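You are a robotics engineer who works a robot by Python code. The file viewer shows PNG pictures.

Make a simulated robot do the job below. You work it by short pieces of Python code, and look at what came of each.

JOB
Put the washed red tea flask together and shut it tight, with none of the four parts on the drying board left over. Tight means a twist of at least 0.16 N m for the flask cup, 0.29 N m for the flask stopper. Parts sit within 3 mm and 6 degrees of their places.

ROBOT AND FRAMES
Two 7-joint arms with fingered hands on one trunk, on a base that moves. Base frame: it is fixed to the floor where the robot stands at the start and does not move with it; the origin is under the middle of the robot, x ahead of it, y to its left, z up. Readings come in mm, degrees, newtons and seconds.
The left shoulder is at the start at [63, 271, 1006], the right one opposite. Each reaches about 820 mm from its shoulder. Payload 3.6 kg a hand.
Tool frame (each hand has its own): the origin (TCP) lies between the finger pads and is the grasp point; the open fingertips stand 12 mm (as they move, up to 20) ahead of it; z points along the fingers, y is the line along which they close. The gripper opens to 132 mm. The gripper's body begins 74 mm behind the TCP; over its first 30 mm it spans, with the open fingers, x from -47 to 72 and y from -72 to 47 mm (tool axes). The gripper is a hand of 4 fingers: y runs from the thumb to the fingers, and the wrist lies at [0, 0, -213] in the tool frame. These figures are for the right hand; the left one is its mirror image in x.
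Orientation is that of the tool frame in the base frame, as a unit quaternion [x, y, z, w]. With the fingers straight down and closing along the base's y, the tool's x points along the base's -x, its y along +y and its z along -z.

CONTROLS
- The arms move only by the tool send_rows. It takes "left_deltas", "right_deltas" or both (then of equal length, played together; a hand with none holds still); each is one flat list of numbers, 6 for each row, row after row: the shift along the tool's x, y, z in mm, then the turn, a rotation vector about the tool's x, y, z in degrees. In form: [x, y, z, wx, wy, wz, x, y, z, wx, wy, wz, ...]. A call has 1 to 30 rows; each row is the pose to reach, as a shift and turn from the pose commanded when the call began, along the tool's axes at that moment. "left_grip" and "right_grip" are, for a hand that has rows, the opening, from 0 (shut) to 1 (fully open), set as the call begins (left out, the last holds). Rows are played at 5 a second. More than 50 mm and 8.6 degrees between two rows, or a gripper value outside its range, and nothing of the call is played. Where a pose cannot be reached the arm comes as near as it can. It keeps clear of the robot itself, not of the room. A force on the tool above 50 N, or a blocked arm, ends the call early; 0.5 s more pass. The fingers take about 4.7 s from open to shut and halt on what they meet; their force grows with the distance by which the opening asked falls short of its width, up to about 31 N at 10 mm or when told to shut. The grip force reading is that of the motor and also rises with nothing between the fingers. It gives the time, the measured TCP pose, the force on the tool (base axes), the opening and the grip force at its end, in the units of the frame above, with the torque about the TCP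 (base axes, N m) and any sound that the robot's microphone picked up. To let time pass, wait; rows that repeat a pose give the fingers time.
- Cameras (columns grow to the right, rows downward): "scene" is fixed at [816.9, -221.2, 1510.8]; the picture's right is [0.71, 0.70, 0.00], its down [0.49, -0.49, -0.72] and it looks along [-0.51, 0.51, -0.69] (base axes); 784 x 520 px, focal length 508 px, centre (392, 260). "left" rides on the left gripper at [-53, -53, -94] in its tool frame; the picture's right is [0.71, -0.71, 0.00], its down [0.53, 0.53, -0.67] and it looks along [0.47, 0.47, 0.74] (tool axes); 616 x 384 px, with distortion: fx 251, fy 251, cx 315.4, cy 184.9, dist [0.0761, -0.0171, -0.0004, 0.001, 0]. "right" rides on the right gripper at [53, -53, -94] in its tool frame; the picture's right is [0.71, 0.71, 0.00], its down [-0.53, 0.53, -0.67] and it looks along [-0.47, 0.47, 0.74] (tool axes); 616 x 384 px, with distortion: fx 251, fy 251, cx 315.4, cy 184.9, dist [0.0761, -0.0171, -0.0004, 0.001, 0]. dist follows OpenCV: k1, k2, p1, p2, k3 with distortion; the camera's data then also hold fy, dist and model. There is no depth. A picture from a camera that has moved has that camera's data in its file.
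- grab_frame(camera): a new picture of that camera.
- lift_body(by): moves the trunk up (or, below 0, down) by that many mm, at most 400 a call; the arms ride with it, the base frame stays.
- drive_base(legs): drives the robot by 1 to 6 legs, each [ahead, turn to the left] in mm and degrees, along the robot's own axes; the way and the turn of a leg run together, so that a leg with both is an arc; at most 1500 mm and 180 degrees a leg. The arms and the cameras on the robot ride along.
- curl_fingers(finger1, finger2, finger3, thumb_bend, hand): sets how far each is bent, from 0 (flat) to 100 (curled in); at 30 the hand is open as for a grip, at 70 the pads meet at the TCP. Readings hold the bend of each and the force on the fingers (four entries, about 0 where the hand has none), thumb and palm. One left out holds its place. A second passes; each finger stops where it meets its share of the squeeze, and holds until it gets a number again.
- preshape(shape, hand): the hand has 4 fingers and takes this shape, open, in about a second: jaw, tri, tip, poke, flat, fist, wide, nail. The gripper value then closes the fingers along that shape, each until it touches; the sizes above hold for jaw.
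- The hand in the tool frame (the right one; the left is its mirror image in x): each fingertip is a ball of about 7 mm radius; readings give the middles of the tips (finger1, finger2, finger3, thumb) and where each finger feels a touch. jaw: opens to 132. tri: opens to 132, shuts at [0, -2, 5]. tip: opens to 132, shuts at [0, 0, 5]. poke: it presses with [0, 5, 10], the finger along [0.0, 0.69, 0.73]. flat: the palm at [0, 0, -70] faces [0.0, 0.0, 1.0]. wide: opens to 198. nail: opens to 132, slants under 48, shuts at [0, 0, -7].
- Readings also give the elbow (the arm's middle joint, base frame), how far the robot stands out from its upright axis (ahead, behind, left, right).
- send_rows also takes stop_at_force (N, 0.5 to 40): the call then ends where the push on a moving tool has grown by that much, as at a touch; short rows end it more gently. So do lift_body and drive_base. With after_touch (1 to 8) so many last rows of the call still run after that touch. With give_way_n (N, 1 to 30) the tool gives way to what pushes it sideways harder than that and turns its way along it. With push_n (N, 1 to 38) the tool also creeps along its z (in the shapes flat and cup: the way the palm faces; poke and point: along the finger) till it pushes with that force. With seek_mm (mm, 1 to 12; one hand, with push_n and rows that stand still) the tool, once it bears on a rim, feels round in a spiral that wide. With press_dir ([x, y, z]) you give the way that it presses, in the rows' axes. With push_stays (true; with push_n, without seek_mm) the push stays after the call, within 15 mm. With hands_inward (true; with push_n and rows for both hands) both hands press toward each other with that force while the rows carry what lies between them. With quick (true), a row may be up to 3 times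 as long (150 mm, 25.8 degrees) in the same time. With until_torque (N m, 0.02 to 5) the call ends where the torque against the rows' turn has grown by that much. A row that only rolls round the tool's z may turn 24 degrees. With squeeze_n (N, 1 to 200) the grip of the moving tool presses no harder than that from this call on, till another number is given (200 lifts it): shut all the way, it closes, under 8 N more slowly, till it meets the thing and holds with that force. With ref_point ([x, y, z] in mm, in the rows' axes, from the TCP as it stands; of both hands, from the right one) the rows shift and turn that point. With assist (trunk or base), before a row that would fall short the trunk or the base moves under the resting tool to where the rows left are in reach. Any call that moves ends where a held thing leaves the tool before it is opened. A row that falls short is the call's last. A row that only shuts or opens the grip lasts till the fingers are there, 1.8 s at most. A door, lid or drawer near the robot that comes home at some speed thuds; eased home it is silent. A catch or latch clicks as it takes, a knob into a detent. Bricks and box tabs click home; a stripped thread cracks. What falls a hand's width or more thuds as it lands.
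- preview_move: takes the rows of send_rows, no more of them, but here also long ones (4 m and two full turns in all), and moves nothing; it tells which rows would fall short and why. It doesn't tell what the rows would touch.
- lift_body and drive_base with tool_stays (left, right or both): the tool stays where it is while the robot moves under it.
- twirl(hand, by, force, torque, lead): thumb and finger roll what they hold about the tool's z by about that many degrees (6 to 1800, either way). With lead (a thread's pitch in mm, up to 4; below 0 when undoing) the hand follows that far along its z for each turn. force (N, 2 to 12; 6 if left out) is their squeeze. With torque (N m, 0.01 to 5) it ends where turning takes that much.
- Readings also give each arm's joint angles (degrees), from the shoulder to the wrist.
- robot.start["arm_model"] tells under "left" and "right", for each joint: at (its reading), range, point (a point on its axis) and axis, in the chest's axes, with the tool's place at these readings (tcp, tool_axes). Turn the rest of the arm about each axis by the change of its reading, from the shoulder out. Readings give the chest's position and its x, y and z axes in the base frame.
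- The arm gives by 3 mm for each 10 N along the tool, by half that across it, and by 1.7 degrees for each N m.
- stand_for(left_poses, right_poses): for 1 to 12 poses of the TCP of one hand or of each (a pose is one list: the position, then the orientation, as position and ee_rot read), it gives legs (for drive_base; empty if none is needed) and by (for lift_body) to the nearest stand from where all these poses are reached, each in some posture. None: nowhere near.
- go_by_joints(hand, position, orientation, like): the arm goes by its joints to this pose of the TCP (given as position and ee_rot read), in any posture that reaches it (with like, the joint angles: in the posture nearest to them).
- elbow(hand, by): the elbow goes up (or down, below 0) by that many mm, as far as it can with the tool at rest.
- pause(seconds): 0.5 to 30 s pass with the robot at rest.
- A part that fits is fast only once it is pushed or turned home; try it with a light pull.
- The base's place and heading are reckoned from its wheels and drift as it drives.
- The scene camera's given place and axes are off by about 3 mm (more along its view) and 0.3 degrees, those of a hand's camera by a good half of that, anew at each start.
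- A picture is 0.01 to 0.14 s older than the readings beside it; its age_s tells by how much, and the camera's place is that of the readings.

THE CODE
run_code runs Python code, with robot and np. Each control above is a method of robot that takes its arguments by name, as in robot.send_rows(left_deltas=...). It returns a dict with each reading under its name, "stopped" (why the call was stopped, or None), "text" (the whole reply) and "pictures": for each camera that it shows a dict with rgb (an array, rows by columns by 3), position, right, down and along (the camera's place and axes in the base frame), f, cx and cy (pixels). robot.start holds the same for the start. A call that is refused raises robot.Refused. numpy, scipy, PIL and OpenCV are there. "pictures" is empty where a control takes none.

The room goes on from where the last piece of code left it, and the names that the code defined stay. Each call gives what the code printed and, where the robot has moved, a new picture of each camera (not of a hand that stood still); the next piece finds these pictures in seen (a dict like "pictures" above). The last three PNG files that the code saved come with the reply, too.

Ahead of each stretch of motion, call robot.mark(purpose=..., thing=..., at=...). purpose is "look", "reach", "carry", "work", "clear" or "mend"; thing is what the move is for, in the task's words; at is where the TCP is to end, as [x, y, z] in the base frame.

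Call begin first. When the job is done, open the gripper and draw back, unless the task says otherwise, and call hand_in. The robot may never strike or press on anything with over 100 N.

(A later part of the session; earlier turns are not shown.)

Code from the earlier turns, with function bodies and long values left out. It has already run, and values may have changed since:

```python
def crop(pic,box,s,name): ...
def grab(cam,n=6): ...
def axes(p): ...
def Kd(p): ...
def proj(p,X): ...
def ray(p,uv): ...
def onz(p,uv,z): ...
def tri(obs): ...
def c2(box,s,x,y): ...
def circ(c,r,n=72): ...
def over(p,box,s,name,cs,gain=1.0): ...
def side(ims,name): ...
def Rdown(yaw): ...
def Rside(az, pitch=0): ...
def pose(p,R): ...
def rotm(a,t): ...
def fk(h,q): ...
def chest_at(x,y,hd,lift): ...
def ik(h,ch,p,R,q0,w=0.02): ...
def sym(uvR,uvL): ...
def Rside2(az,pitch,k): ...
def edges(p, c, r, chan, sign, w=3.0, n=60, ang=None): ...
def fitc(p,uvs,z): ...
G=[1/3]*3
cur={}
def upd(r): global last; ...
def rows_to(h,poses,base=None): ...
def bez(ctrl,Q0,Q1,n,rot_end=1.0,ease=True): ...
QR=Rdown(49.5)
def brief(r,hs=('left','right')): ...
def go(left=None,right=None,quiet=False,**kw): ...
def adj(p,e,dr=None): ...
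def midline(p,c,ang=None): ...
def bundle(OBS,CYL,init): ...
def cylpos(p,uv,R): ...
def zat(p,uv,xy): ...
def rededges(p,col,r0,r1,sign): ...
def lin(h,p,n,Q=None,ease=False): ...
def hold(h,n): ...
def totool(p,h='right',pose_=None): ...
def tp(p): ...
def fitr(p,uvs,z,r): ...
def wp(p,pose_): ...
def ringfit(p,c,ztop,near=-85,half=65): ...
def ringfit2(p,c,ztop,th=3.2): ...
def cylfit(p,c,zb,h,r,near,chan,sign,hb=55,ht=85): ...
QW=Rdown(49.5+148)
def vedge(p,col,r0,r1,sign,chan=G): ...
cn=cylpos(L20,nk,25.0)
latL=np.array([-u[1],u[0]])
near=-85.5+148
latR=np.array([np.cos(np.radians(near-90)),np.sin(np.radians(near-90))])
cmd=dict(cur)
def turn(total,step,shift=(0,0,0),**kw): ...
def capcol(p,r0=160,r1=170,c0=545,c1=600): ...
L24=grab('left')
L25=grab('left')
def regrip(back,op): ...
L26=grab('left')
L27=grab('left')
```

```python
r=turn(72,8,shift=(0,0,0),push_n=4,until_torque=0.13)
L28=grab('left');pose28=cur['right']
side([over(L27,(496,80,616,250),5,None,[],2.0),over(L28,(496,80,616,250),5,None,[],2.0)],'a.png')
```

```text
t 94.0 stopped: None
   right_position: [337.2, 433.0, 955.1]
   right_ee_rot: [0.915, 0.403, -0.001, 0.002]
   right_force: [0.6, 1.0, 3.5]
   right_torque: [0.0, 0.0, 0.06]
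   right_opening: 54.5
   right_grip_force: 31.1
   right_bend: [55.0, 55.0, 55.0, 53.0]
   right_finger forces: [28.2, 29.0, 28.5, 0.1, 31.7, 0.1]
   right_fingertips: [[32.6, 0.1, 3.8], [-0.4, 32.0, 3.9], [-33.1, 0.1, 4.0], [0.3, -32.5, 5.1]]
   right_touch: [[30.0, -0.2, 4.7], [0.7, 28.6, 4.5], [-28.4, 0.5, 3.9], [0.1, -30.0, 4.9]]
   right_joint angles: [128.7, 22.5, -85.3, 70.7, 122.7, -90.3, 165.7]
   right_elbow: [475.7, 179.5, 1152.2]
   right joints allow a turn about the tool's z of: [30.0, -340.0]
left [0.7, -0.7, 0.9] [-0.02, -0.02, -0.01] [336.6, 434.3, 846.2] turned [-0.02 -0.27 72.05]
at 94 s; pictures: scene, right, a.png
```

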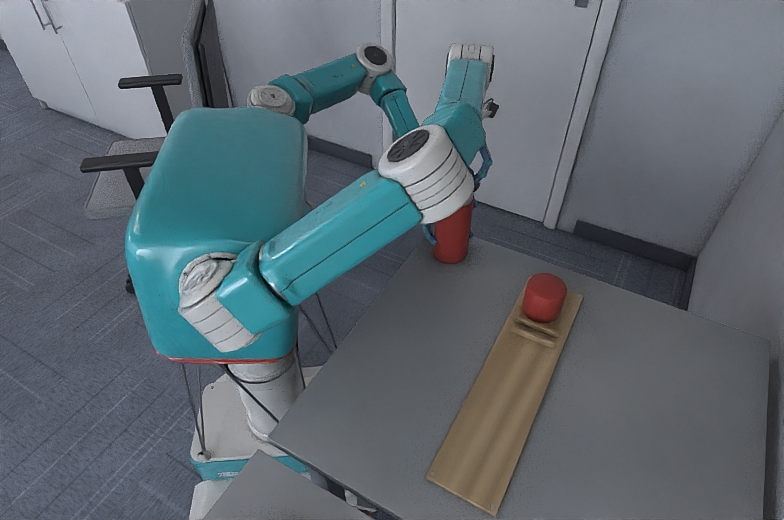

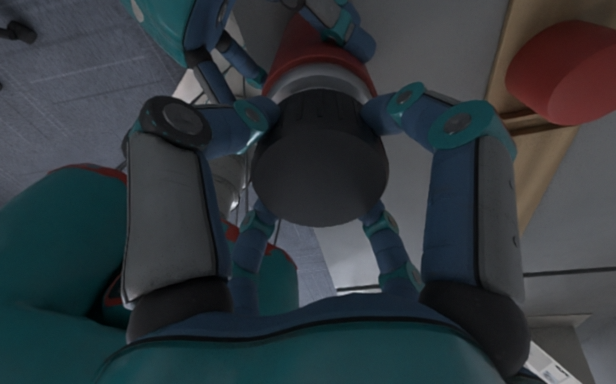

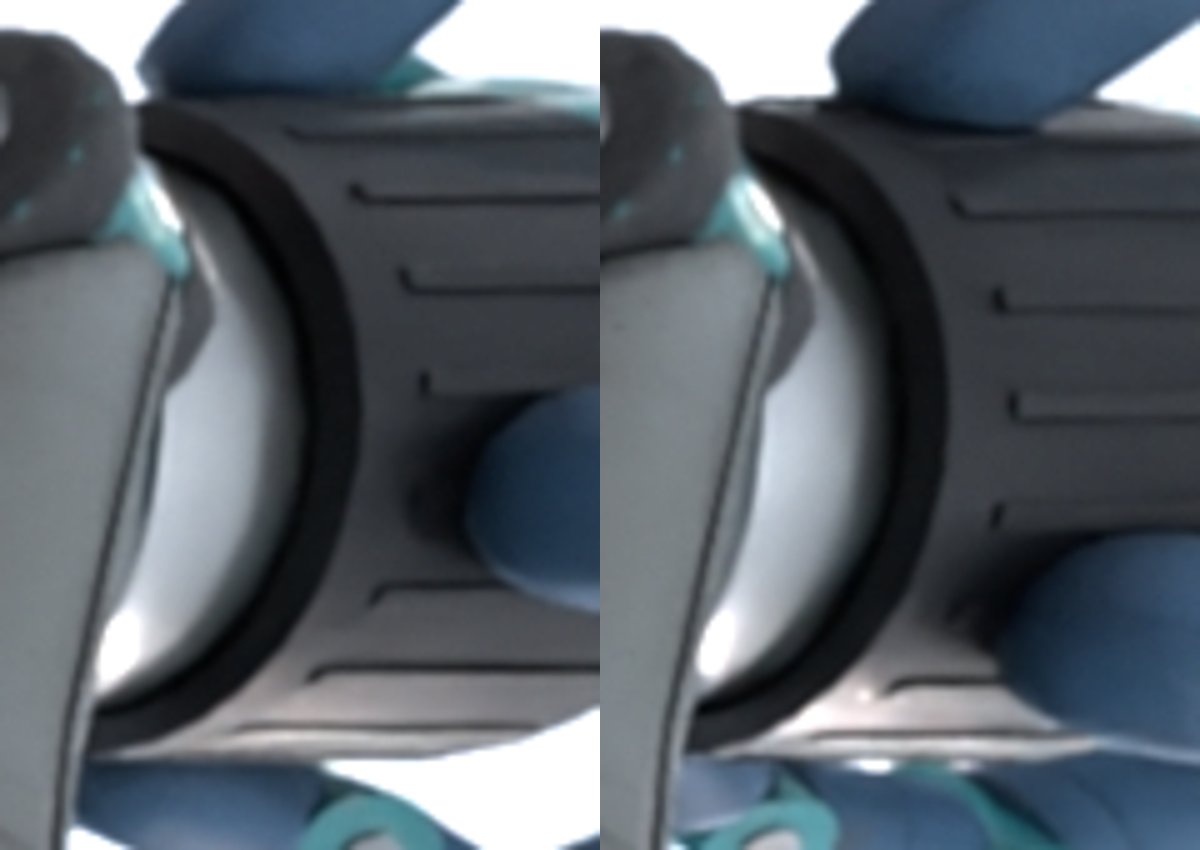

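```python
r=regrip(310,0.54)
r=turn(240,8,shift=(0,0,0),push_n=4,until_torque=0.13)
L29=grab('left');pose29=cur['right']
side([over(L28,(496,80,616,250),5,None,[],2.0),over(L29,(496,80,616,250),5,None,[],2.0)],'a.png')
```

```text
opened 71.2 [0.0, 0.1, 0.1, 0.0, 0.0, 0.0] None
None [338.0, 432.4, 953.8] [115.8, 18.9, -63.4, 71.0, 103.8, -104.0, -138.4]
t 100.7 stopped: None
   right_position: [337.4, 432.9, 951.3]
   right_ee_rot: [1.0, -0.018, -0.001, 0.0]
   right_force: [0.3, 0.5, -1.3]
   right_mean force: [-0.14, 0.37, 0.1]
   right_torque: [0.01, 0.01, 0.05]
   right_opening: 55.1
   right_grip_force: 30.7
   right_bend: [54.0, 55.0, 54.0, 53.0]
   right_finger forces: [26.6, 26.5, 26.8, 0.1, 30.8, 0.0]
   right_fingertips: [[33.7, -0.3, 3.5], [0.4, 31.8, 3.9], [-33.1, 0.0, 4.8], [0.7, -34.2, 4.2]]
   right_touch: [[29.9, -0.1, 4.0], [0.3, 28.7, 3.7], [-30.1, 0.1, 4.9], [-0.6, -29.3, 4.1]]
   right_joint angles: [115.8, 19.0, -63.5, 71.1, 103.8, -103.9, -138.3]
   right_elbow: [495.3, 203.6, 1092.9]
   right joints allow a turn about the tool's z of: [340.0, -30.0]
[0.1, -0.8, 1.7] [0.03, -0.09, 0.0]
t 107.2 stopped: None
   right_position: [338.6, 433.1, 949.1]
   right_ee_rot: [0.519, 0.855, -0.002, 0.0]
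   right_force: [0.9, 1.9, 2.9]
   right_torque: [0.03, -0.06, 0.05]
   right_opening: 55.1
   right_grip_force: 30.8
   right_bend: [54.0, 55.0, 55.0, 53.0]
   right_finger forces: [27.6, 27.8, 28.0, 0.0, 31.0, 0.1]
   right_fingertips: [[33.7, -0.3, 3.5], [0.4, 31.8, 3.9], [-33.1, -0.6, 4.1], [-0.4, -32.9, 4.4]]
   right_touch: [[30.4, 0.3, 4.3], [-0.5, 29.7, 3.8], [-29.9, -0.3, 4.3], [-0.4, -29.2, 4.0]]
   right_joint angles: [122.1, 21.6, -75.1, 71.3, 113.6, -95.9, 99.4]
   right_elbow: [487.0, 188.3, 1125.0]
   right joints allow a turn about the tool's z of: [100.0, -270.0]
left [-1.0, -2.0, 0.4] [0.05, -0.1, -0.04] [336.6, 434.1, 846.2] turned [  -0.12   -0.2  -119.55]
at 107 s; pictures: scene, right, a.png
```

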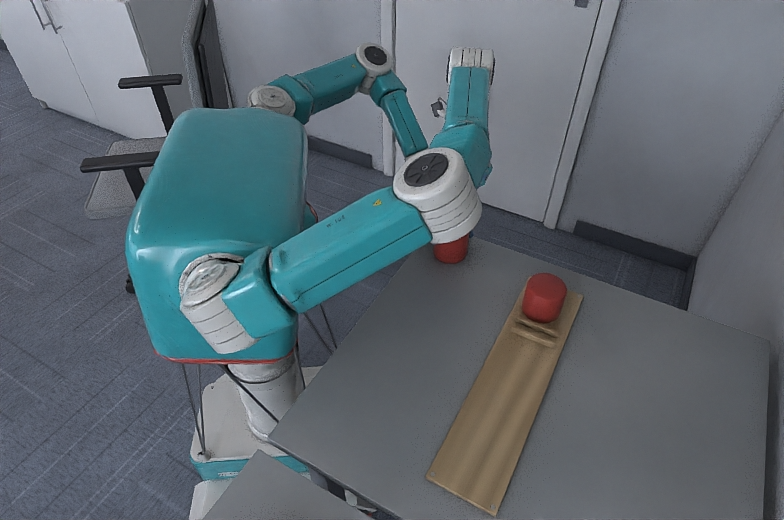

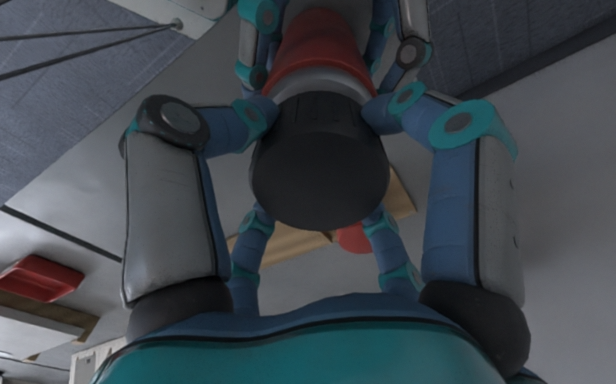

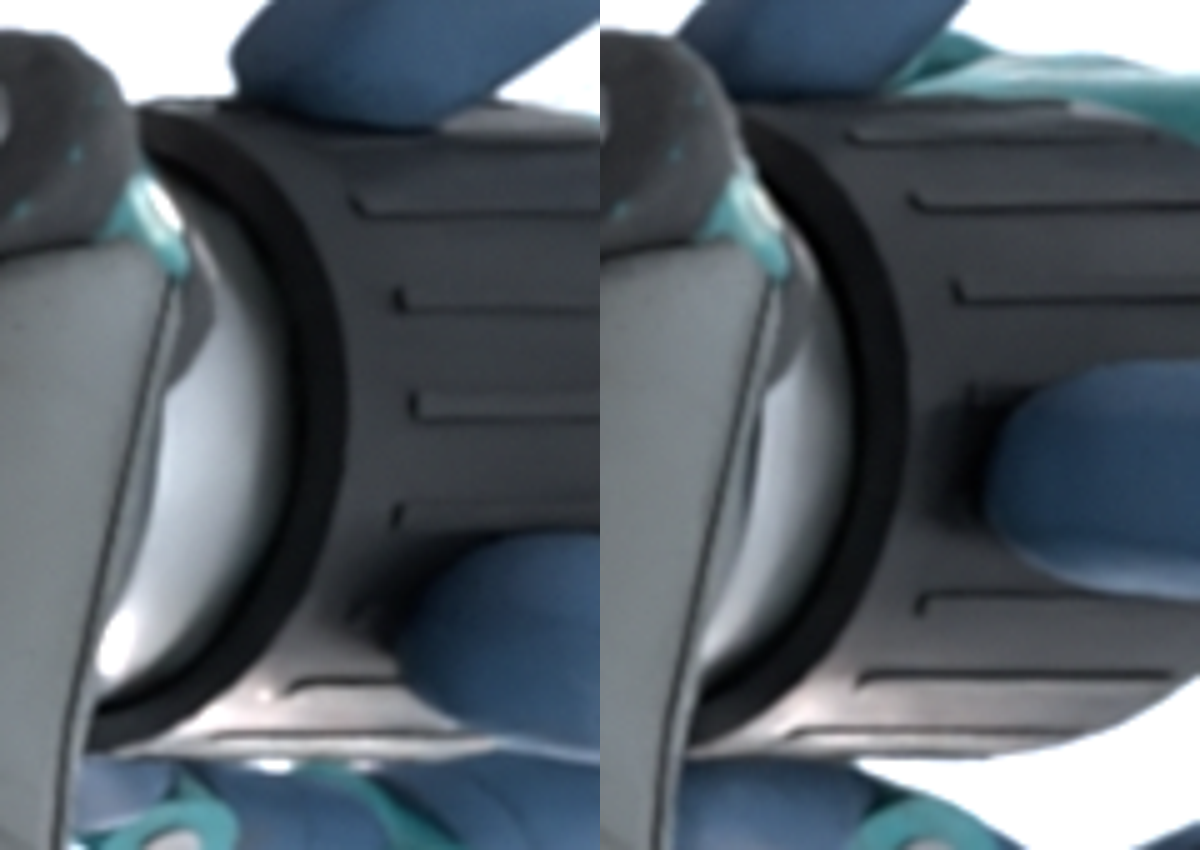

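```python
r=turn(72,8,shift=(0,0,0),push_n=4,until_torque=0.13)
L30=grab('left');pose30=cur['right']
side([over(L29,(496,80,616,250),5,None,[],2.0),over(L30,(496,80,616,250),5,None,[],2.0)],'a.png')
```

```text
t 108.8 stopped: stopped in row 6 (right hand): the torque grew by the amount asked; the commanded pose is now the measured one
   right_position: [338.5, 432.9, 948.8]
   right_ee_rot: [0.75, 0.662, -0.001, -0.001]
   right_force: [-0.1, 0.1, 1.7]
   right_torque: [0.0, 0.0, -0.33]
   right_opening: 55.1
   right_grip_force: 30.9
   right_bend: [54.0, 55.0, 55.0, 53.0]
   right_finger forces: [26.8, 26.7, 27.4, 0.0, 30.5, 0.1]
   right_fingertips: [[33.7, -0.3, 3.5], [0.4, 31.8, 3.9], [-33.1, -0.6, 4.1], [-0.4, -32.9, 4.4]]
   right_touch: [[30.0, -0.5, 3.7], [0.1, 29.2, 3.9], [-28.6, -0.7, 3.9], [-0.3, -30.1, 3.9]]
   right_joint angles: [123.5, 22.0, -77.4, 71.5, 115.5, -94.4, 133.5]
   right_elbow: [489.5, 188.6, 1129.8]
   right joints allow a turn about the tool's z of: [40.0, -310.0]
   stopped in row 6 (right hand): the torque grew by the amount asked; the commanded pose is now the measured one
left [0.4, -0.3, 1.8] [-0.04, -0.06, 0.27] [336.6, 434.1, 846.2] turned [ 0.01  0.21 34.62]
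at 109 s; pictures: scene, right, a.png
```

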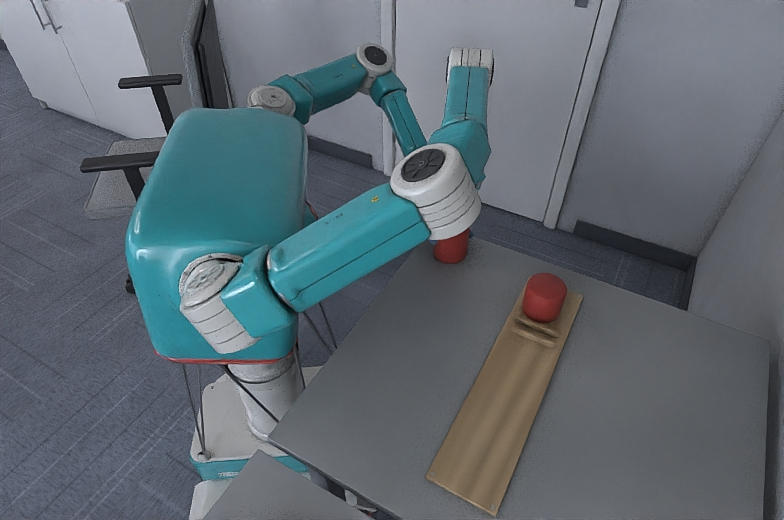

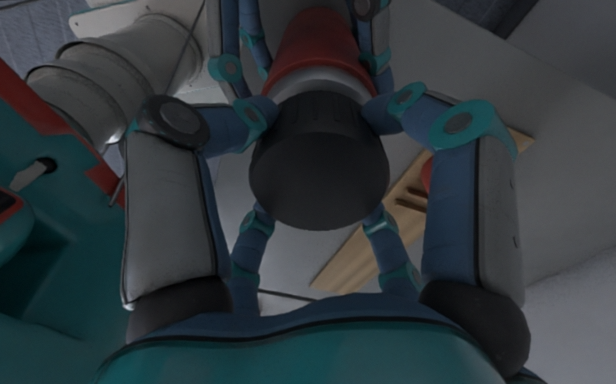

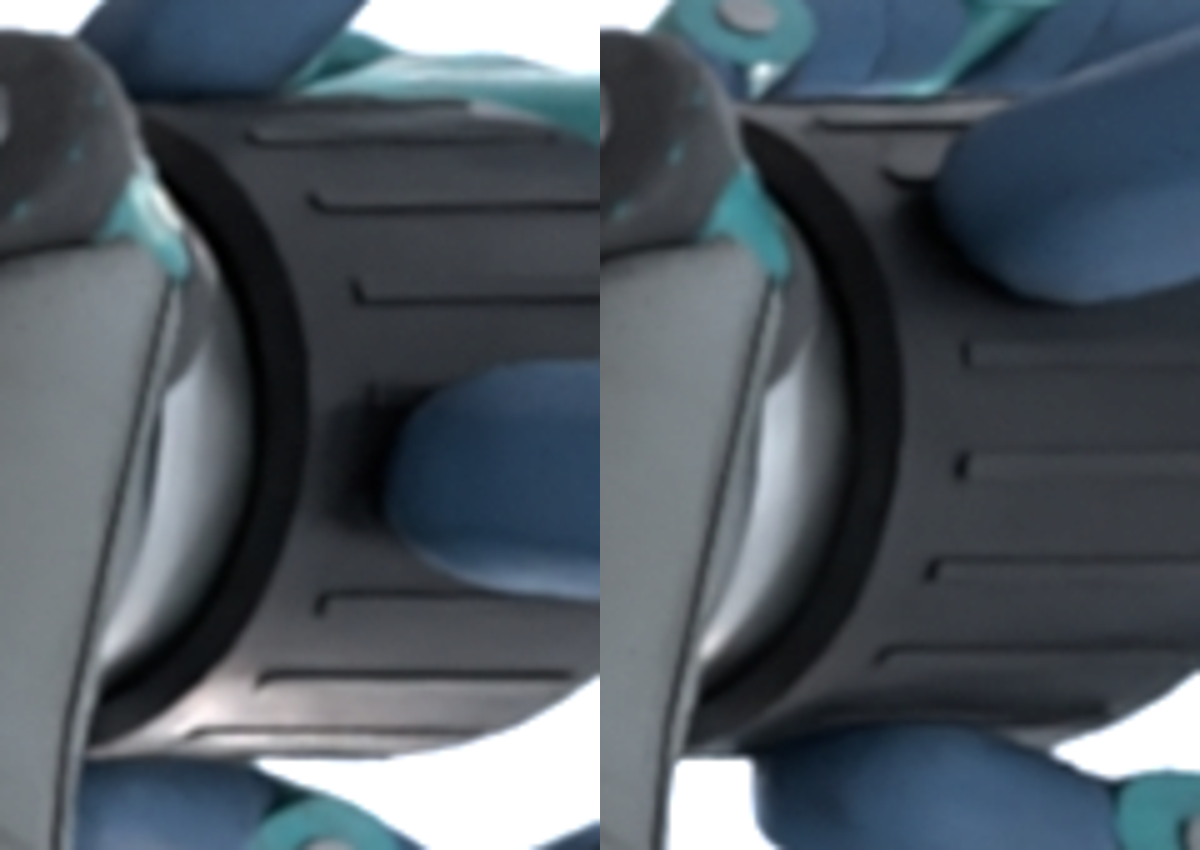

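```python
def nudge(a,n=2):
    rows=[]
    for i in range(1,n+1): rows+=[0,0,0,0,0,a*i/n]
    Q0=cur['right'][1]
    r=robot.send_rows(right_deltas=rows);upd(r);cmd.update(cur)
    print(a,'R',r['right_torque'],'L',r['left_torque'],'F',r['right_force'],'j7',r['right_joint angles'][6],r['stopped'],[l for l in r['text'].split('\n') if 'sound' in l or 'heard' in l]);return r
r=nudge(2.5,3)
for i in range(5):
    t=(r['right_torque'][2]-r['left_torque'][2])/2
    if t>0.37: break
    r=nudge(1.5)
L31=grab('left')
side([over(L30,(496,80,616,250),5,None,[],2.0),over(L31,(496,80,616,250),5,None,[],2.0)],'a.png')
```

```text
2.5 R [0.01, 0.01, 0.04] L [-0.03, -0.04, -0.03] F [1.6, -1.0, 0.2] j7 135.4 None []
1.5 R [0.03, -0.01, 0.2] L [-0.08, -0.04, -0.2] F [-0.9, -1.9, -0.4] j7 136.2 None []
1.5 R [0.0, -0.03, 0.44] L [-0.02, -0.06, -0.37] F [0.7, -0.5, 1.1] j7 137.5 None []
at 112 s; pictures: scene, right, a.png
```

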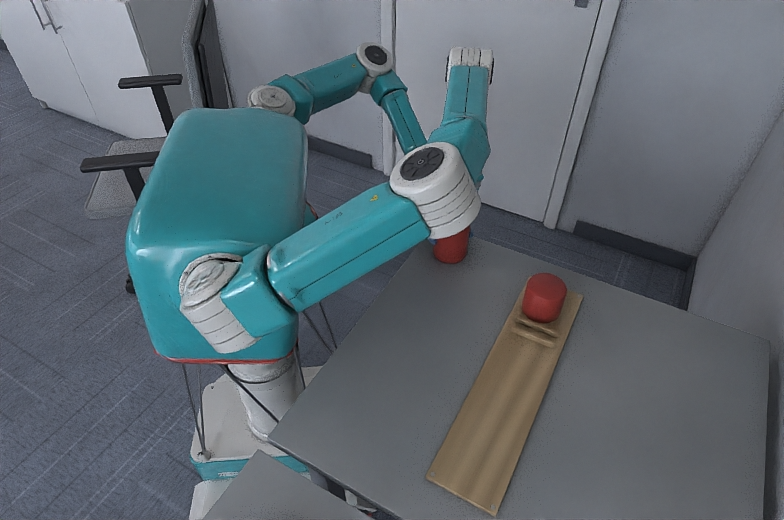

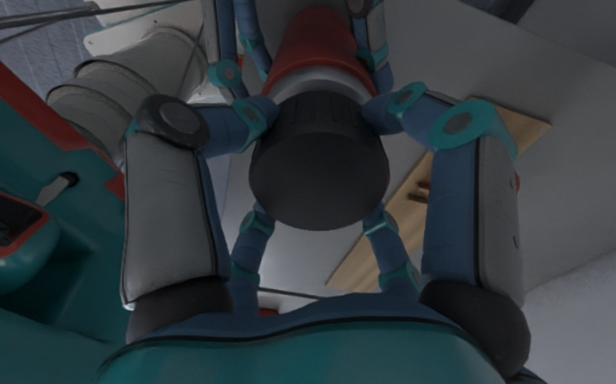

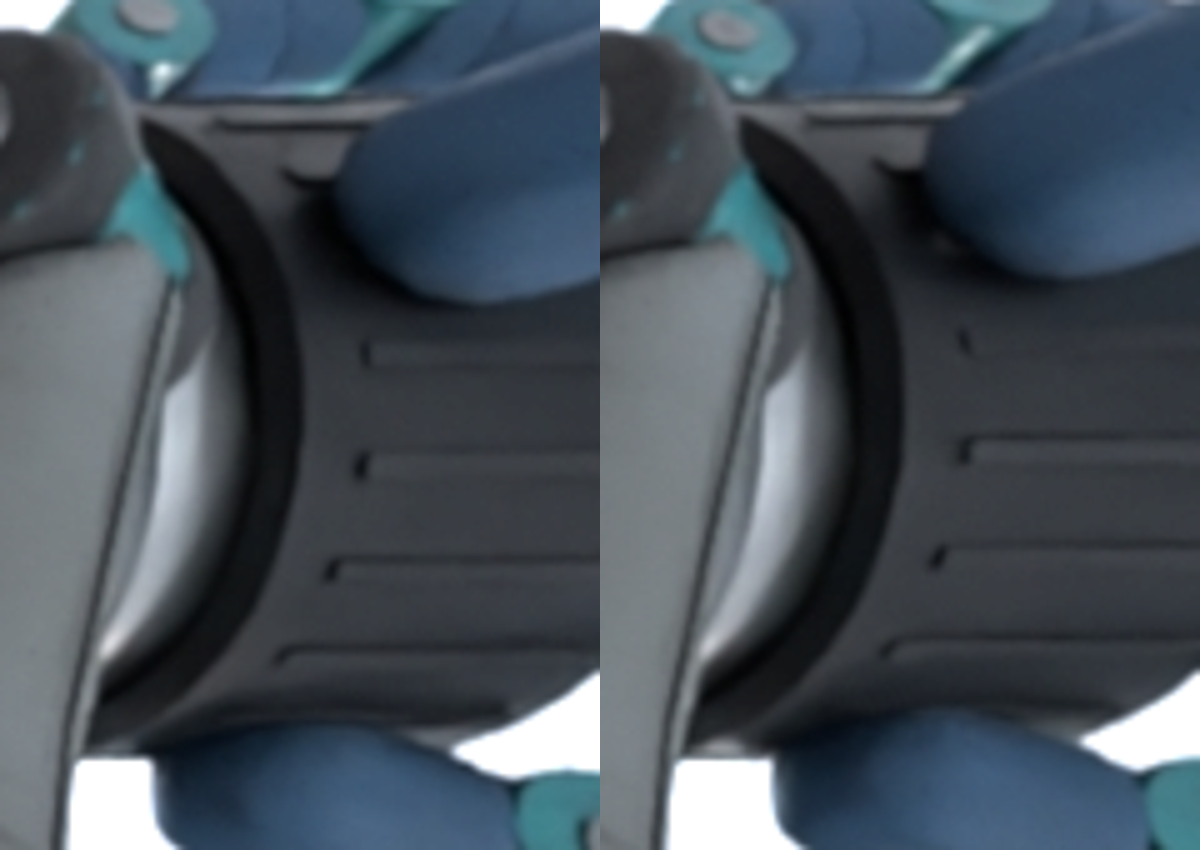

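```python
cmd=dict(cur);p0,Q0=cmd['right']
robot.mark(purpose='clear',thing='flask stopper',at=[float(v) for v in p0+[0,0,40]])
r=go(right=[(p0,Q0),(p0,Q0),(p0+[0,0,2],Q0),(p0+[0,0,10],Q0),(p0+[0,0,24],Q0),(p0+[0,0,40],Q0)],right_grip=0.7,quiet=True);print(r['stopped'],r['right_opening'],r['right_position'])
R32=grab('right');L32=grab('left');pose32=cur['right']
cmd=dict(cur);p0,Q0=cmd['right']
ps=bez([p0,p0+[50,0,15],(565.5,428.5,970),(565.5,428.5,862)],Q0,QR,20,ease=False)
pv=robot.preview_move(right_deltas=rows_to('right',ps));print(pv['text'],(Q0.inv()*QR).as_rotvec(degrees=True))
if 'short' not in pv['text']:
    robot.mark(purpose='reach',thing='flask cup',at=[565.5,428.5,820])
    r=go(right=ps)
    S33=grab('scene');R33=grab('right');L33=grab('left');pose33=cur['right']
    side([over(R32,(245,10,395,190),5,None,[],1.6),over(L33,(496,80,616,250),5,None,[],1.6)],'a.png')
    side([over(R33,(235,30,405,210),5,None,[],1.6),over(S33,(420,155,500,235),8,None,[],1.3)],'b.png')
```

```text
None 89.3 [337.3, 432.3, 989.4]
every row is in reach
right fingertips at the last pose, as now bent (base frame): [[532.0, 389.0, 856.0], [526.0, 464.0, 857.0], [601.0, 470.0, 857.0], [606.0, 396.0, 857.0]] [  -0.35    0.01 -151.43]
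t 119.3 stopped: None
   right_position: [568.1, 429.0, 861.3]
   right_ee_rot: [-0.42, 0.908, 0.002, -0.001]
   right_force: [0.2, 0.9, 0.7]
   right_torque: [0.0, -0.03, 0.01]
   right_opening: 89.3
   right_grip_force: 0.2
   right_bend: [42.0, 42.0, 42.0, 44.0]
   right_finger forces: [0.0, 0.0, 0.1, 0.1, 0.0, 0.0]
   right_fingertips: [[53.1, -0.1, 5.1], [-0.4, 52.4, 5.1], [-53.1, 0.3, 4.9], [-0.1, -51.1, 5.6]]
   right_joint angles: [102.0, 35.5, -71.3, 63.3, 96.2, -96.8, -40.4]
   right_elbow: [583.8, 139.7, 1037.2]
   right joints allow a turn about the tool's z of: [210.0, -130.0]
at 119 s; pictures: scene, right, a.png, b.png
```

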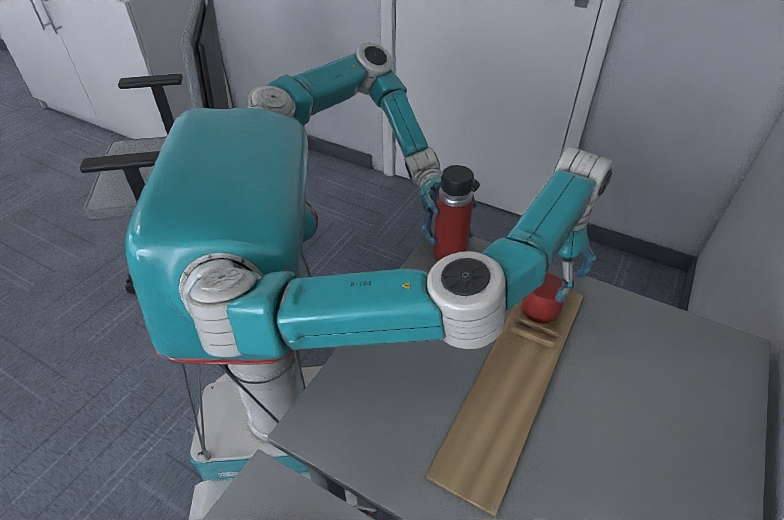

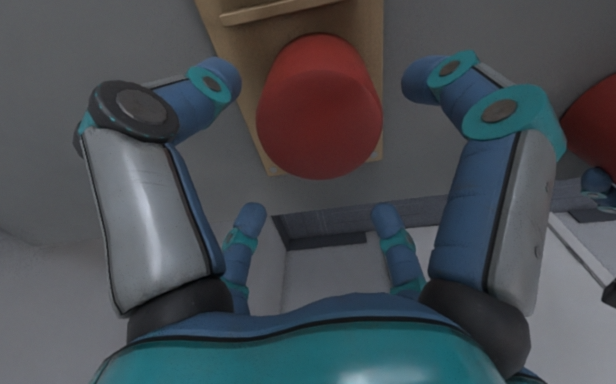

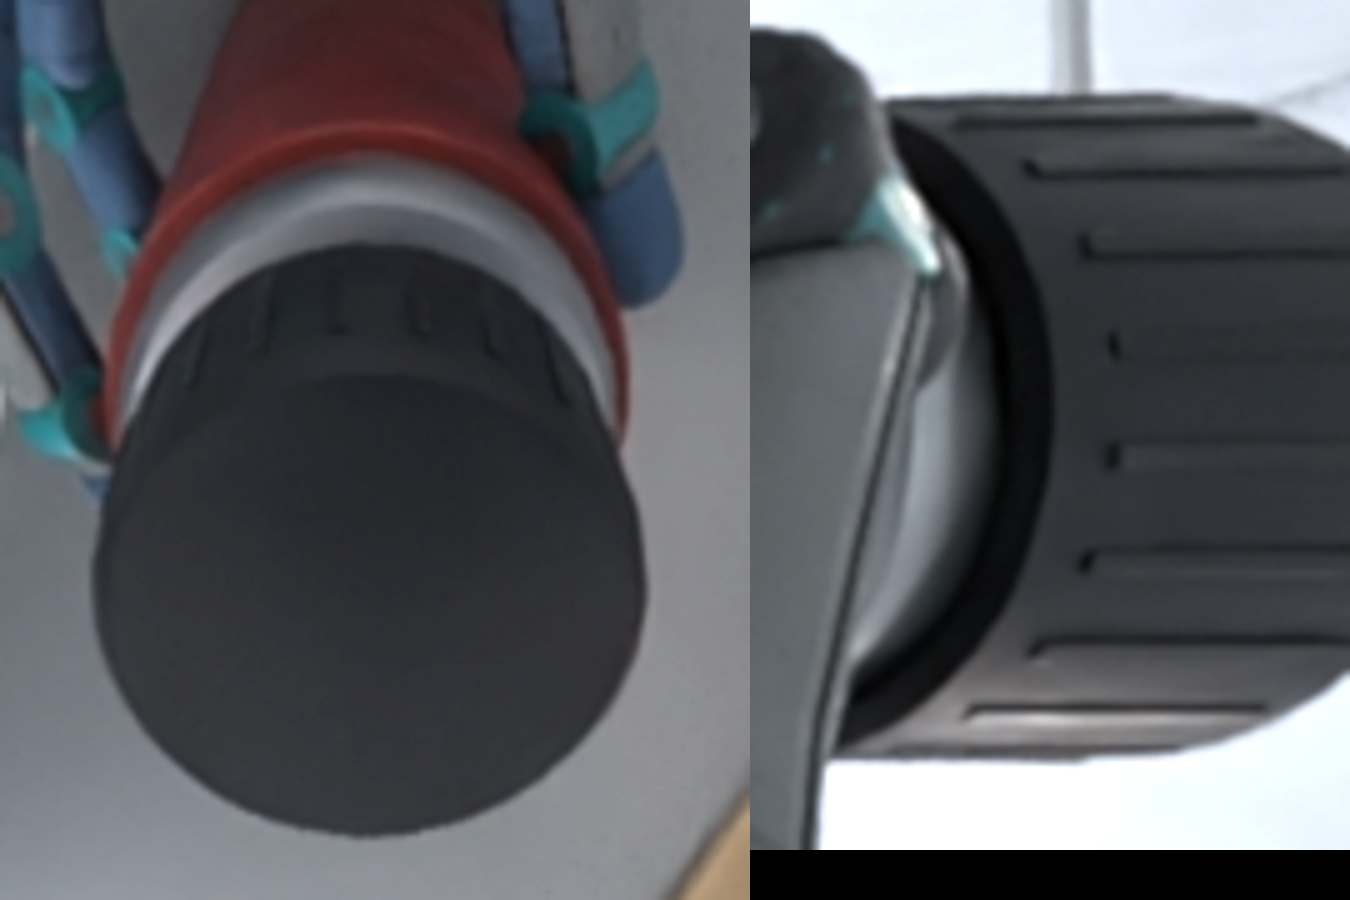

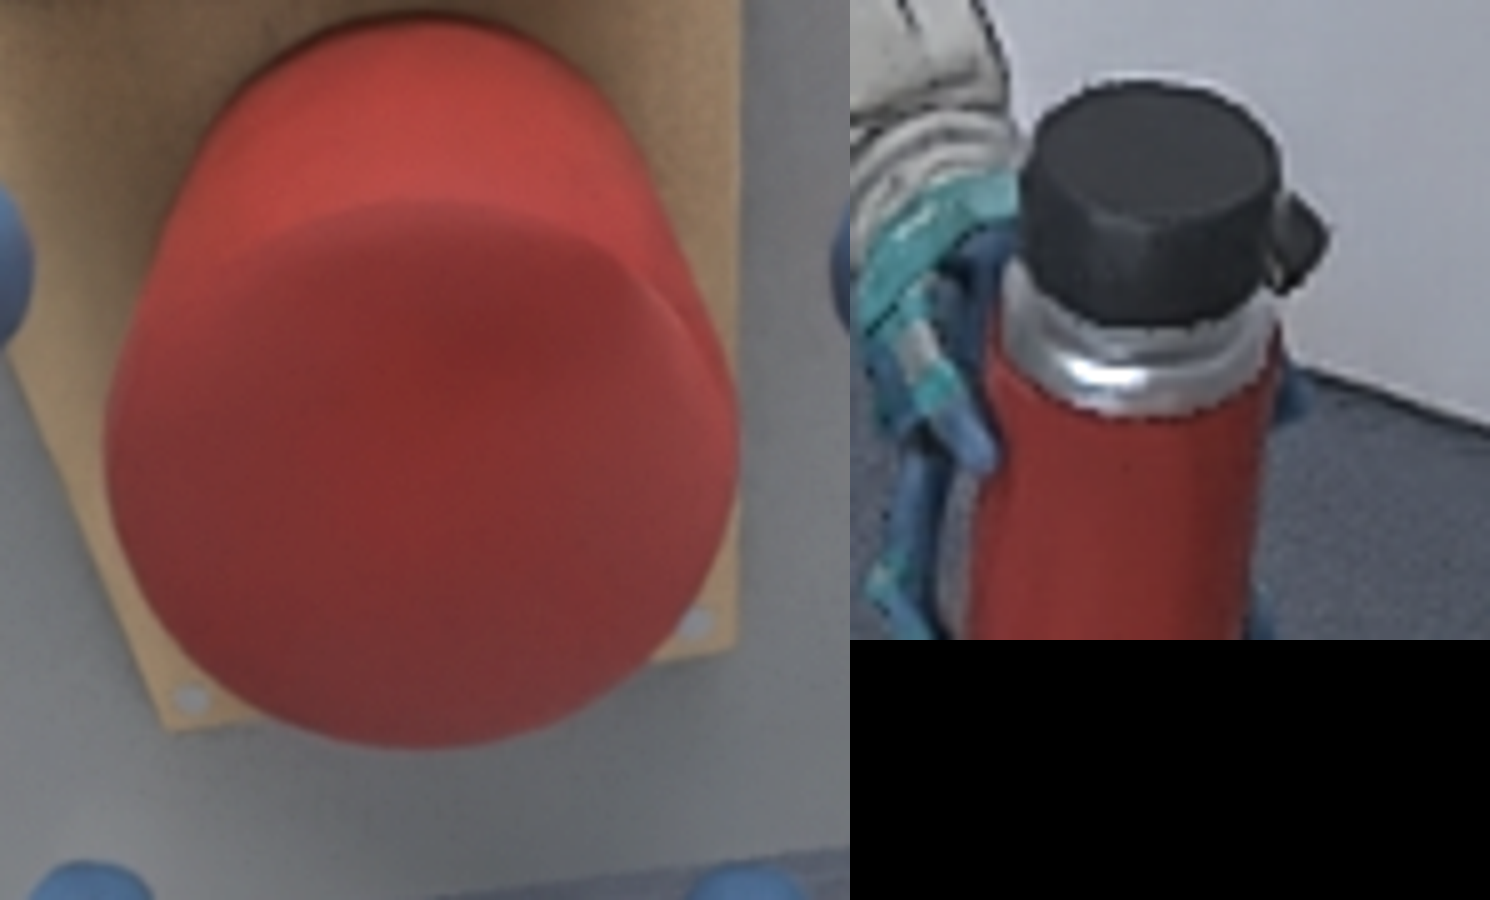

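```python
RD=[1,-1,0]
W=wp(R33,pose33)
c=onz(W,[(319.5,127)],830)[0];print(c)
Eb=edges(W,(c[0],c[1],770),36,RD,-1,6,ang=np.arange(-85.5-55,-85.5+56,4))
Et=edges(W,(c[0],c[1],830),35,RD,-1,6,ang=np.arange(94.5-100,94.5+101,4))
print('bottom',fitc(W,Eb,770),fitr(W,Eb,770,36))
for z in(824,828,832,836):print(z,fitc(W,Et,z))
print(cylfit(W,c,770,60,35.5,-85.5,RD,-1))
W=wp(R32,pose32);print(pose32[1].apply([53,-53,0]))
nr=np.degrees(np.arctan2(*pose32[1].apply([53,-53,0])[[1,0]]))
er=edges(W,(338,434,911),33,RD,1,4,ang=np.arange(nr-64,nr+65,4));print('red',fitc(W,er,911),pose32[0])
print(cylfit(W,(338,434),932,30,29,nr,G,1,hb=40))
```

```text
[565.65 423.55 830.  ]
bottom (array([565.18, 430.22,  38.01]), np.float64(0.22), 28) (array([565.19, 427.99]), np.float64(0.31))
824 (array([565.21, 430.63,  36.35]), np.float64(0.24), 51)
828 (array([565.48, 428.29,  35.24]), np.float64(0.23), 51)
832 (array([565.75, 425.94,  34.13]), np.float64(0.23), 51)
836 (array([566.02, 423.6 ,  33.02]), np.float64(0.22), 51)
(array([565.66, 426.52,  34.52,  60.8 ]), np.float64(0.3141830515464292), 28, 43)
[-40.9   62.81  -0.18]
red (array([337.93, 435.25,  33.69]), np.float64(0.17), 33) [337.3 432.3 989.4]
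(array([336.96, 436.33,  29.01,  32.36]), np.float64(0.09183229315835462), 21, 43)
at 119 s; pictures: none, as the robot has not moved
```

```python
cmd=dict(cur);p0,Q0=cmd['right']
ps=bez([p0,(567.6,428.4,850),(567.6,428.4,818)],Q0,QR,5)
r=go(right=ps,right_grip=0.62,quiet=True);print(r['stopped'])
r=go(right=hold('right',1),right_grip=0.0,squeeze_n=22)
R34=grab('right');pose34=cur['right']
W=wp(R34,pose34)
Eb=edges(W,(565.5,427,770),36,RD,-1,6,ang=np.arange(-85.5-30,-85.5+31,3));print(fitr(W,Eb,770,36))
over(R34,(205,30,435,270),4,'a.png',[],1.6)
```

```text
None
t 122.5 stopped: None
   right_position: [566.2, 428.7, 818.3]
   right_ee_rot: [-0.415, 0.91, -0.003, 0.001]
   right_force: [-0.1, -0.1, -0.2]
   right_mean force: [-0.12, 0.32, 0.06]
   right_torque: [-0.03, 0.0, 0.0]
   right_opening: 64.9
   right_grip_force: 21.7
   right_bend: [51.0, 51.0, 50.0, 50.0]
   right_finger forces: [18.3, 19.1, 19.3, 0.1, 20.8, 0.1]
   right_fingertips: [[37.9, -0.1, 5.0], [0.2, 39.0, 4.6], [-39.9, 0.4, 4.9], [-0.2, -39.0, 4.5]]
   right_touch: [[34.2, 0.2, 4.6], [0.0, 34.3, 5.0], [-36.1, 0.0, 5.4], [0.7, -34.9, 4.9]]
   right_joint angles: [97.9, 35.0, -72.2, 65.6, 93.6, -93.5, -38.4]
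   right_elbow: [590.2, 141.8, 1010.1]
   right joints allow a turn about the tool's z of: [210.0, -130.0]
(array([563.02, 429.1 ]), np.float64(0.48))
at 122 s; pictures: scene, right, a.png
```

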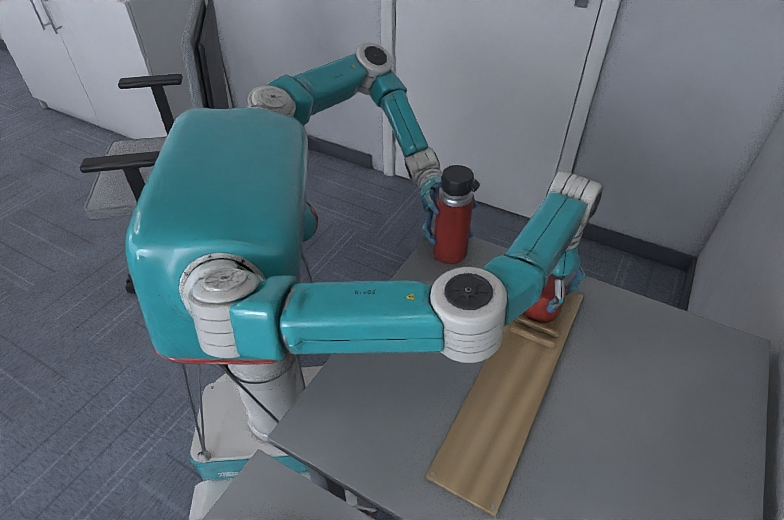

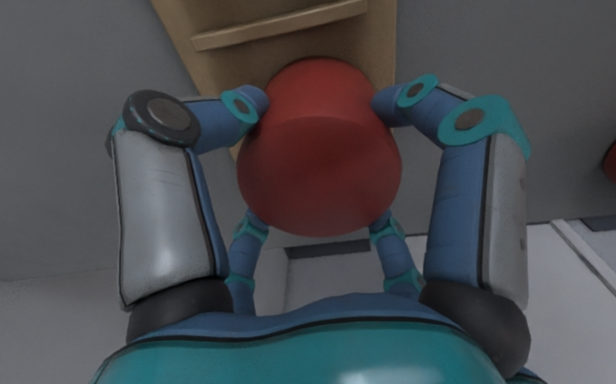

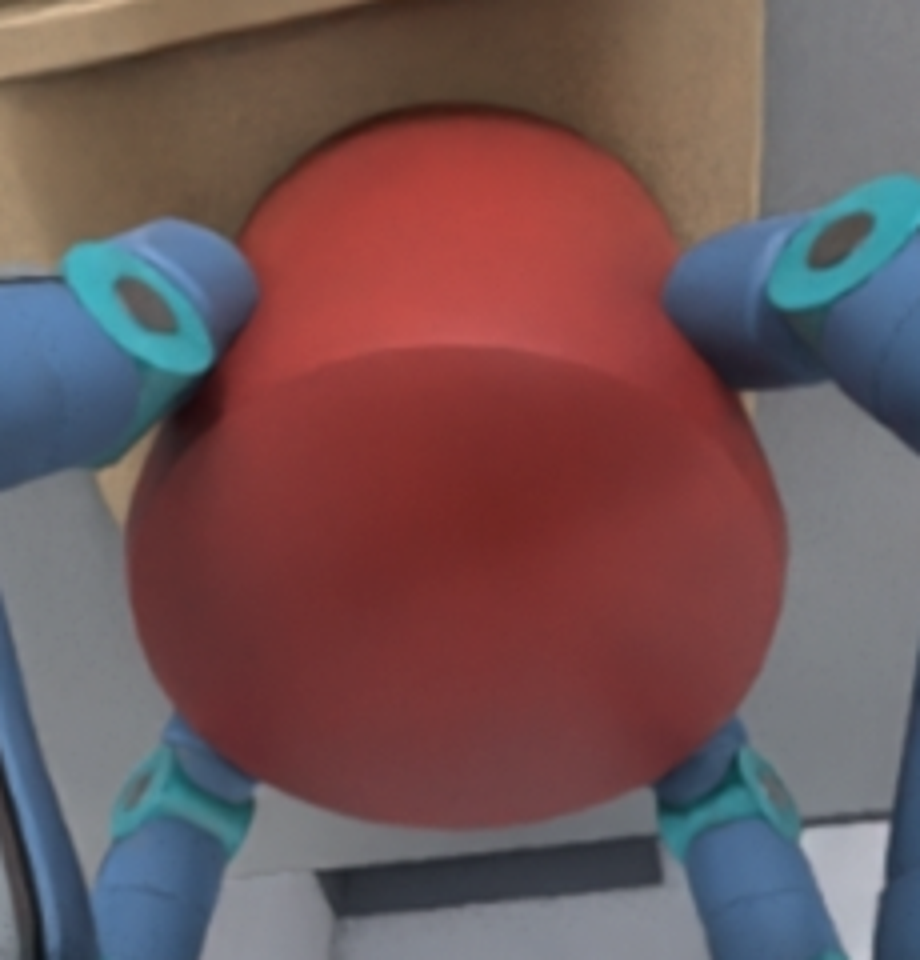

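```python
cmd=dict(cur);p0,Q0=cmd['right']
ps=bez([p0,p0+[0,0,190],(450,432,1070),(337.4,433.2,1024)],Q0,QW,23)
print([(round(np.linalg.norm(p[:2]-[337.4,433.2])),round(p[2]-48.5)) for p,_ in ps])
pv=robot.preview_move(right_deltas=rows_to('right',ps));print(pv['text'])
if 'short' not in pv['text']:
    robot.mark(purpose='carry',thing='flask cup',at=[337.4,433.2,968])
    r=go(right=ps)
    R35=grab('right');L35=grab('left');pose35=cur['right']
    side([over(R35,(225,0,415,200),5,None,[],1.6),over(L35,(496,60,616,270),5,None,[],1.6)],'a.png')
```

```text
[(229, 779), (228, 790), (228, 803), (226, 818), (224, 833), (221, 850), (216, 868), (210, 886), (202, 904), (192, 921), (181, 938), (167, 953), (151, 965), (134, 976), (115, 983), (97, 988), (79, 990), (62, 990), (46, 988), (32, 986), (19, 982), (9, 979), (0, 976)]
every row is in reach
right fingertips at the last pose, as now bent (base frame): [[374.0, 443.0, 1019.0], [349.0, 394.0, 1019.0], [299.0, 419.0, 1019.0], [325.0, 468.0, 1019.0]]
t 127.6 stopped: None
   right_position: [337.0, 431.9, 1022.6]
   right_ee_rot: [0.988, 0.155, -0.001, 0.0]
   right_force: [0.0, -0.3, -0.6]
   right_torque: [-0.01, -0.01, 0.01]
   right_opening: 64.8
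   right_grip_force: 21.7
   right_bend: [51.0, 51.0, 50.0, 50.0]
   right_finger forces: [18.7, 19.4, 19.8, 0.1, 20.9, 0.1]
   right_fingertips: [[37.9, -0.1, 5.0], [0.2, 39.0, 4.6], [-39.9, 0.4, 4.9], [-0.2, -39.0, 4.5]]
   right_touch: [[34.0, -0.1, 5.4], [0.1, 34.8, 5.3], [-36.0, 0.0, 4.7], [-0.4, -35.1, 4.8]]
   right_joint angles: [125.8, 19.2, -66.0, 60.9, 111.5, -107.3, -163.6]
   right_elbow: [467.5, 189.4, 1142.5]
   right joints allow a turn about the tool's z of: [360.0, -10.0]
at 128 s; pictures: scene, right, a.png
```

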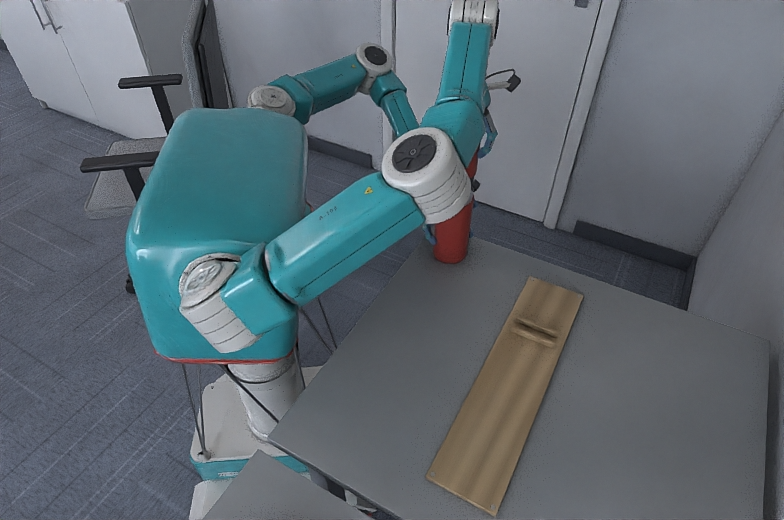

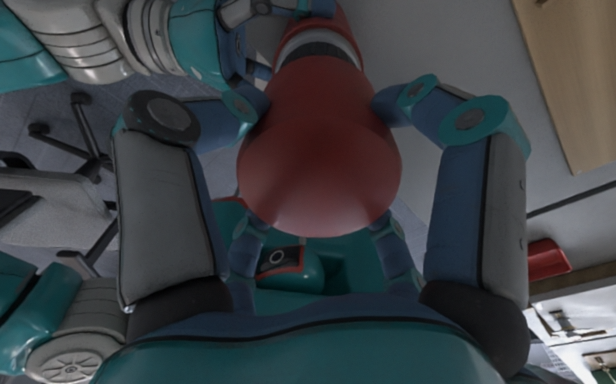

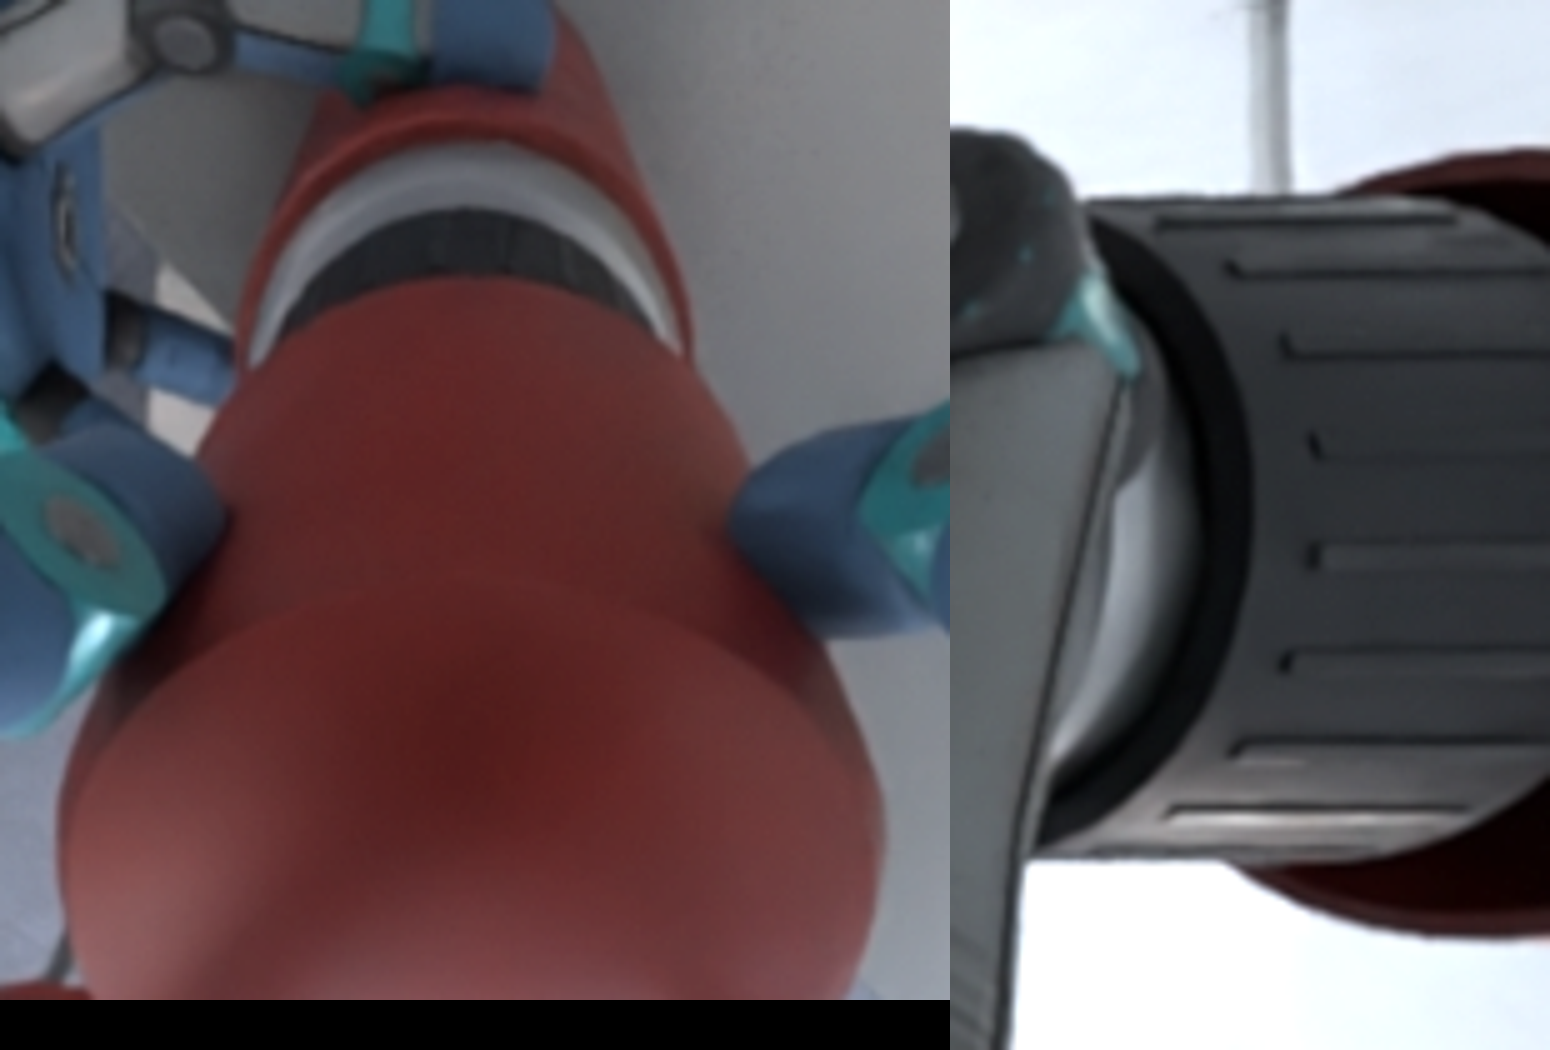

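```python
cmd=dict(cur);p0,Q0=cmd['right']
ps=[(p0+[0.8,1.3,-4.5*i],Q0) for i in range(1,11)]
r=go(right=ps,stop_at_force=4.0)
R36=grab('right');L36=grab('left');pose36=cur['right']
side([over(R36,(225,0,415,200),5,None,[],1.6),over(L36,(496,60,616,270),5,None,[],1.6)],'a.png')
def cupoff(Lp,Rp,ps_):
    for col in(545,570,600):
        a=vedge(Lp,col,80,98,-1);b=vedge(Lp,col,238,256,1);c=cylpos(Lp,[a,b],35.7);print(col,a,b,c,(c-cs0)@latL)
    W=wp(Rp,ps_);zt=ps_[0][2]
    er=edges(W,(340,433,911),33.5,RD,1,2.5,ang=np.arange(near-45,near+46,3));a=fitr(W,er,911,33.6)
    ec=edges(W,(340,433,zt-48.5),36,RD,-1,3,ang=np.arange(near-45,near+46,3));b=fitr(W,ec,zt-48.5,36.3)
    print('red',a,'cup',b,(b[0]-a[0])@latR,fitc(W,ec,zt-48.5))
cs0=cylpos(L33,[vedge(L33,555,94,104,-1),vedge(L33,550,227,237,1)],28.8);print('stopper',cs0,cn)
cupoff(L36,R36,pose36)
```

```text
t 130.1 stopped: None
   right_position: [338.6, 433.3, 979.2]
   right_ee_rot: [0.988, 0.154, -0.001, -0.001]
   right_force: [-0.2, -0.1, -0.2]
   right_torque: [0.0, -0.01, -0.01]
   right_opening: 64.8
   right_grip_force: 22.0
   right_bend: [51.0, 51.0, 50.0, 50.0]
   right_finger forces: [18.8, 19.4, 19.9, 0.0, 20.8, 0.0]
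   right_fingertips: [[37.9, -0.1, 5.0], [0.2, 39.0, 4.6], [-39.9, 0.4, 4.9], [-0.2, -39.0, 4.5]]
   right_touch: [[33.6, -0.2, 4.7], [0.2, 34.7, 5.2], [-36.4, 0.7, 5.0], [0.2, -35.2, 5.2]]
   right_joint angles: [121.6, 20.4, -68.2, 67.9, 110.1, -102.4, -160.8]
   right_elbow: [483.3, 192.5, 1123.8]
   right joints allow a turn about the tool's z of: [360.0, -10.0]
stopper [337.12 437.75] [337.39 435.76]
545 (545, np.float64(85.42713567839196)) (545, np.float64(244.24120603015075)) [339.48 431.8 ] 0.01449882872701687
570 (570, np.float64(81.98994974874373)) (570, np.float64(250.39195979899498)) [336.67 437.  ] -0.69621722403877
600 (600, np.float64(80.8140703517588)) (600, np.float64(250.4824120603015)) [336.76 437.14] -0.564589284365758
red (array([340.24, 433.24]), np.float64(0.18)) cup (array([340.67, 432.46]), np.float64(0.13)) 0.741379778720519 (array([338.64, 428.32,  40.71]), np.float64(0.25), 28)
at 130 s; pictures: scene, right, a.png
```

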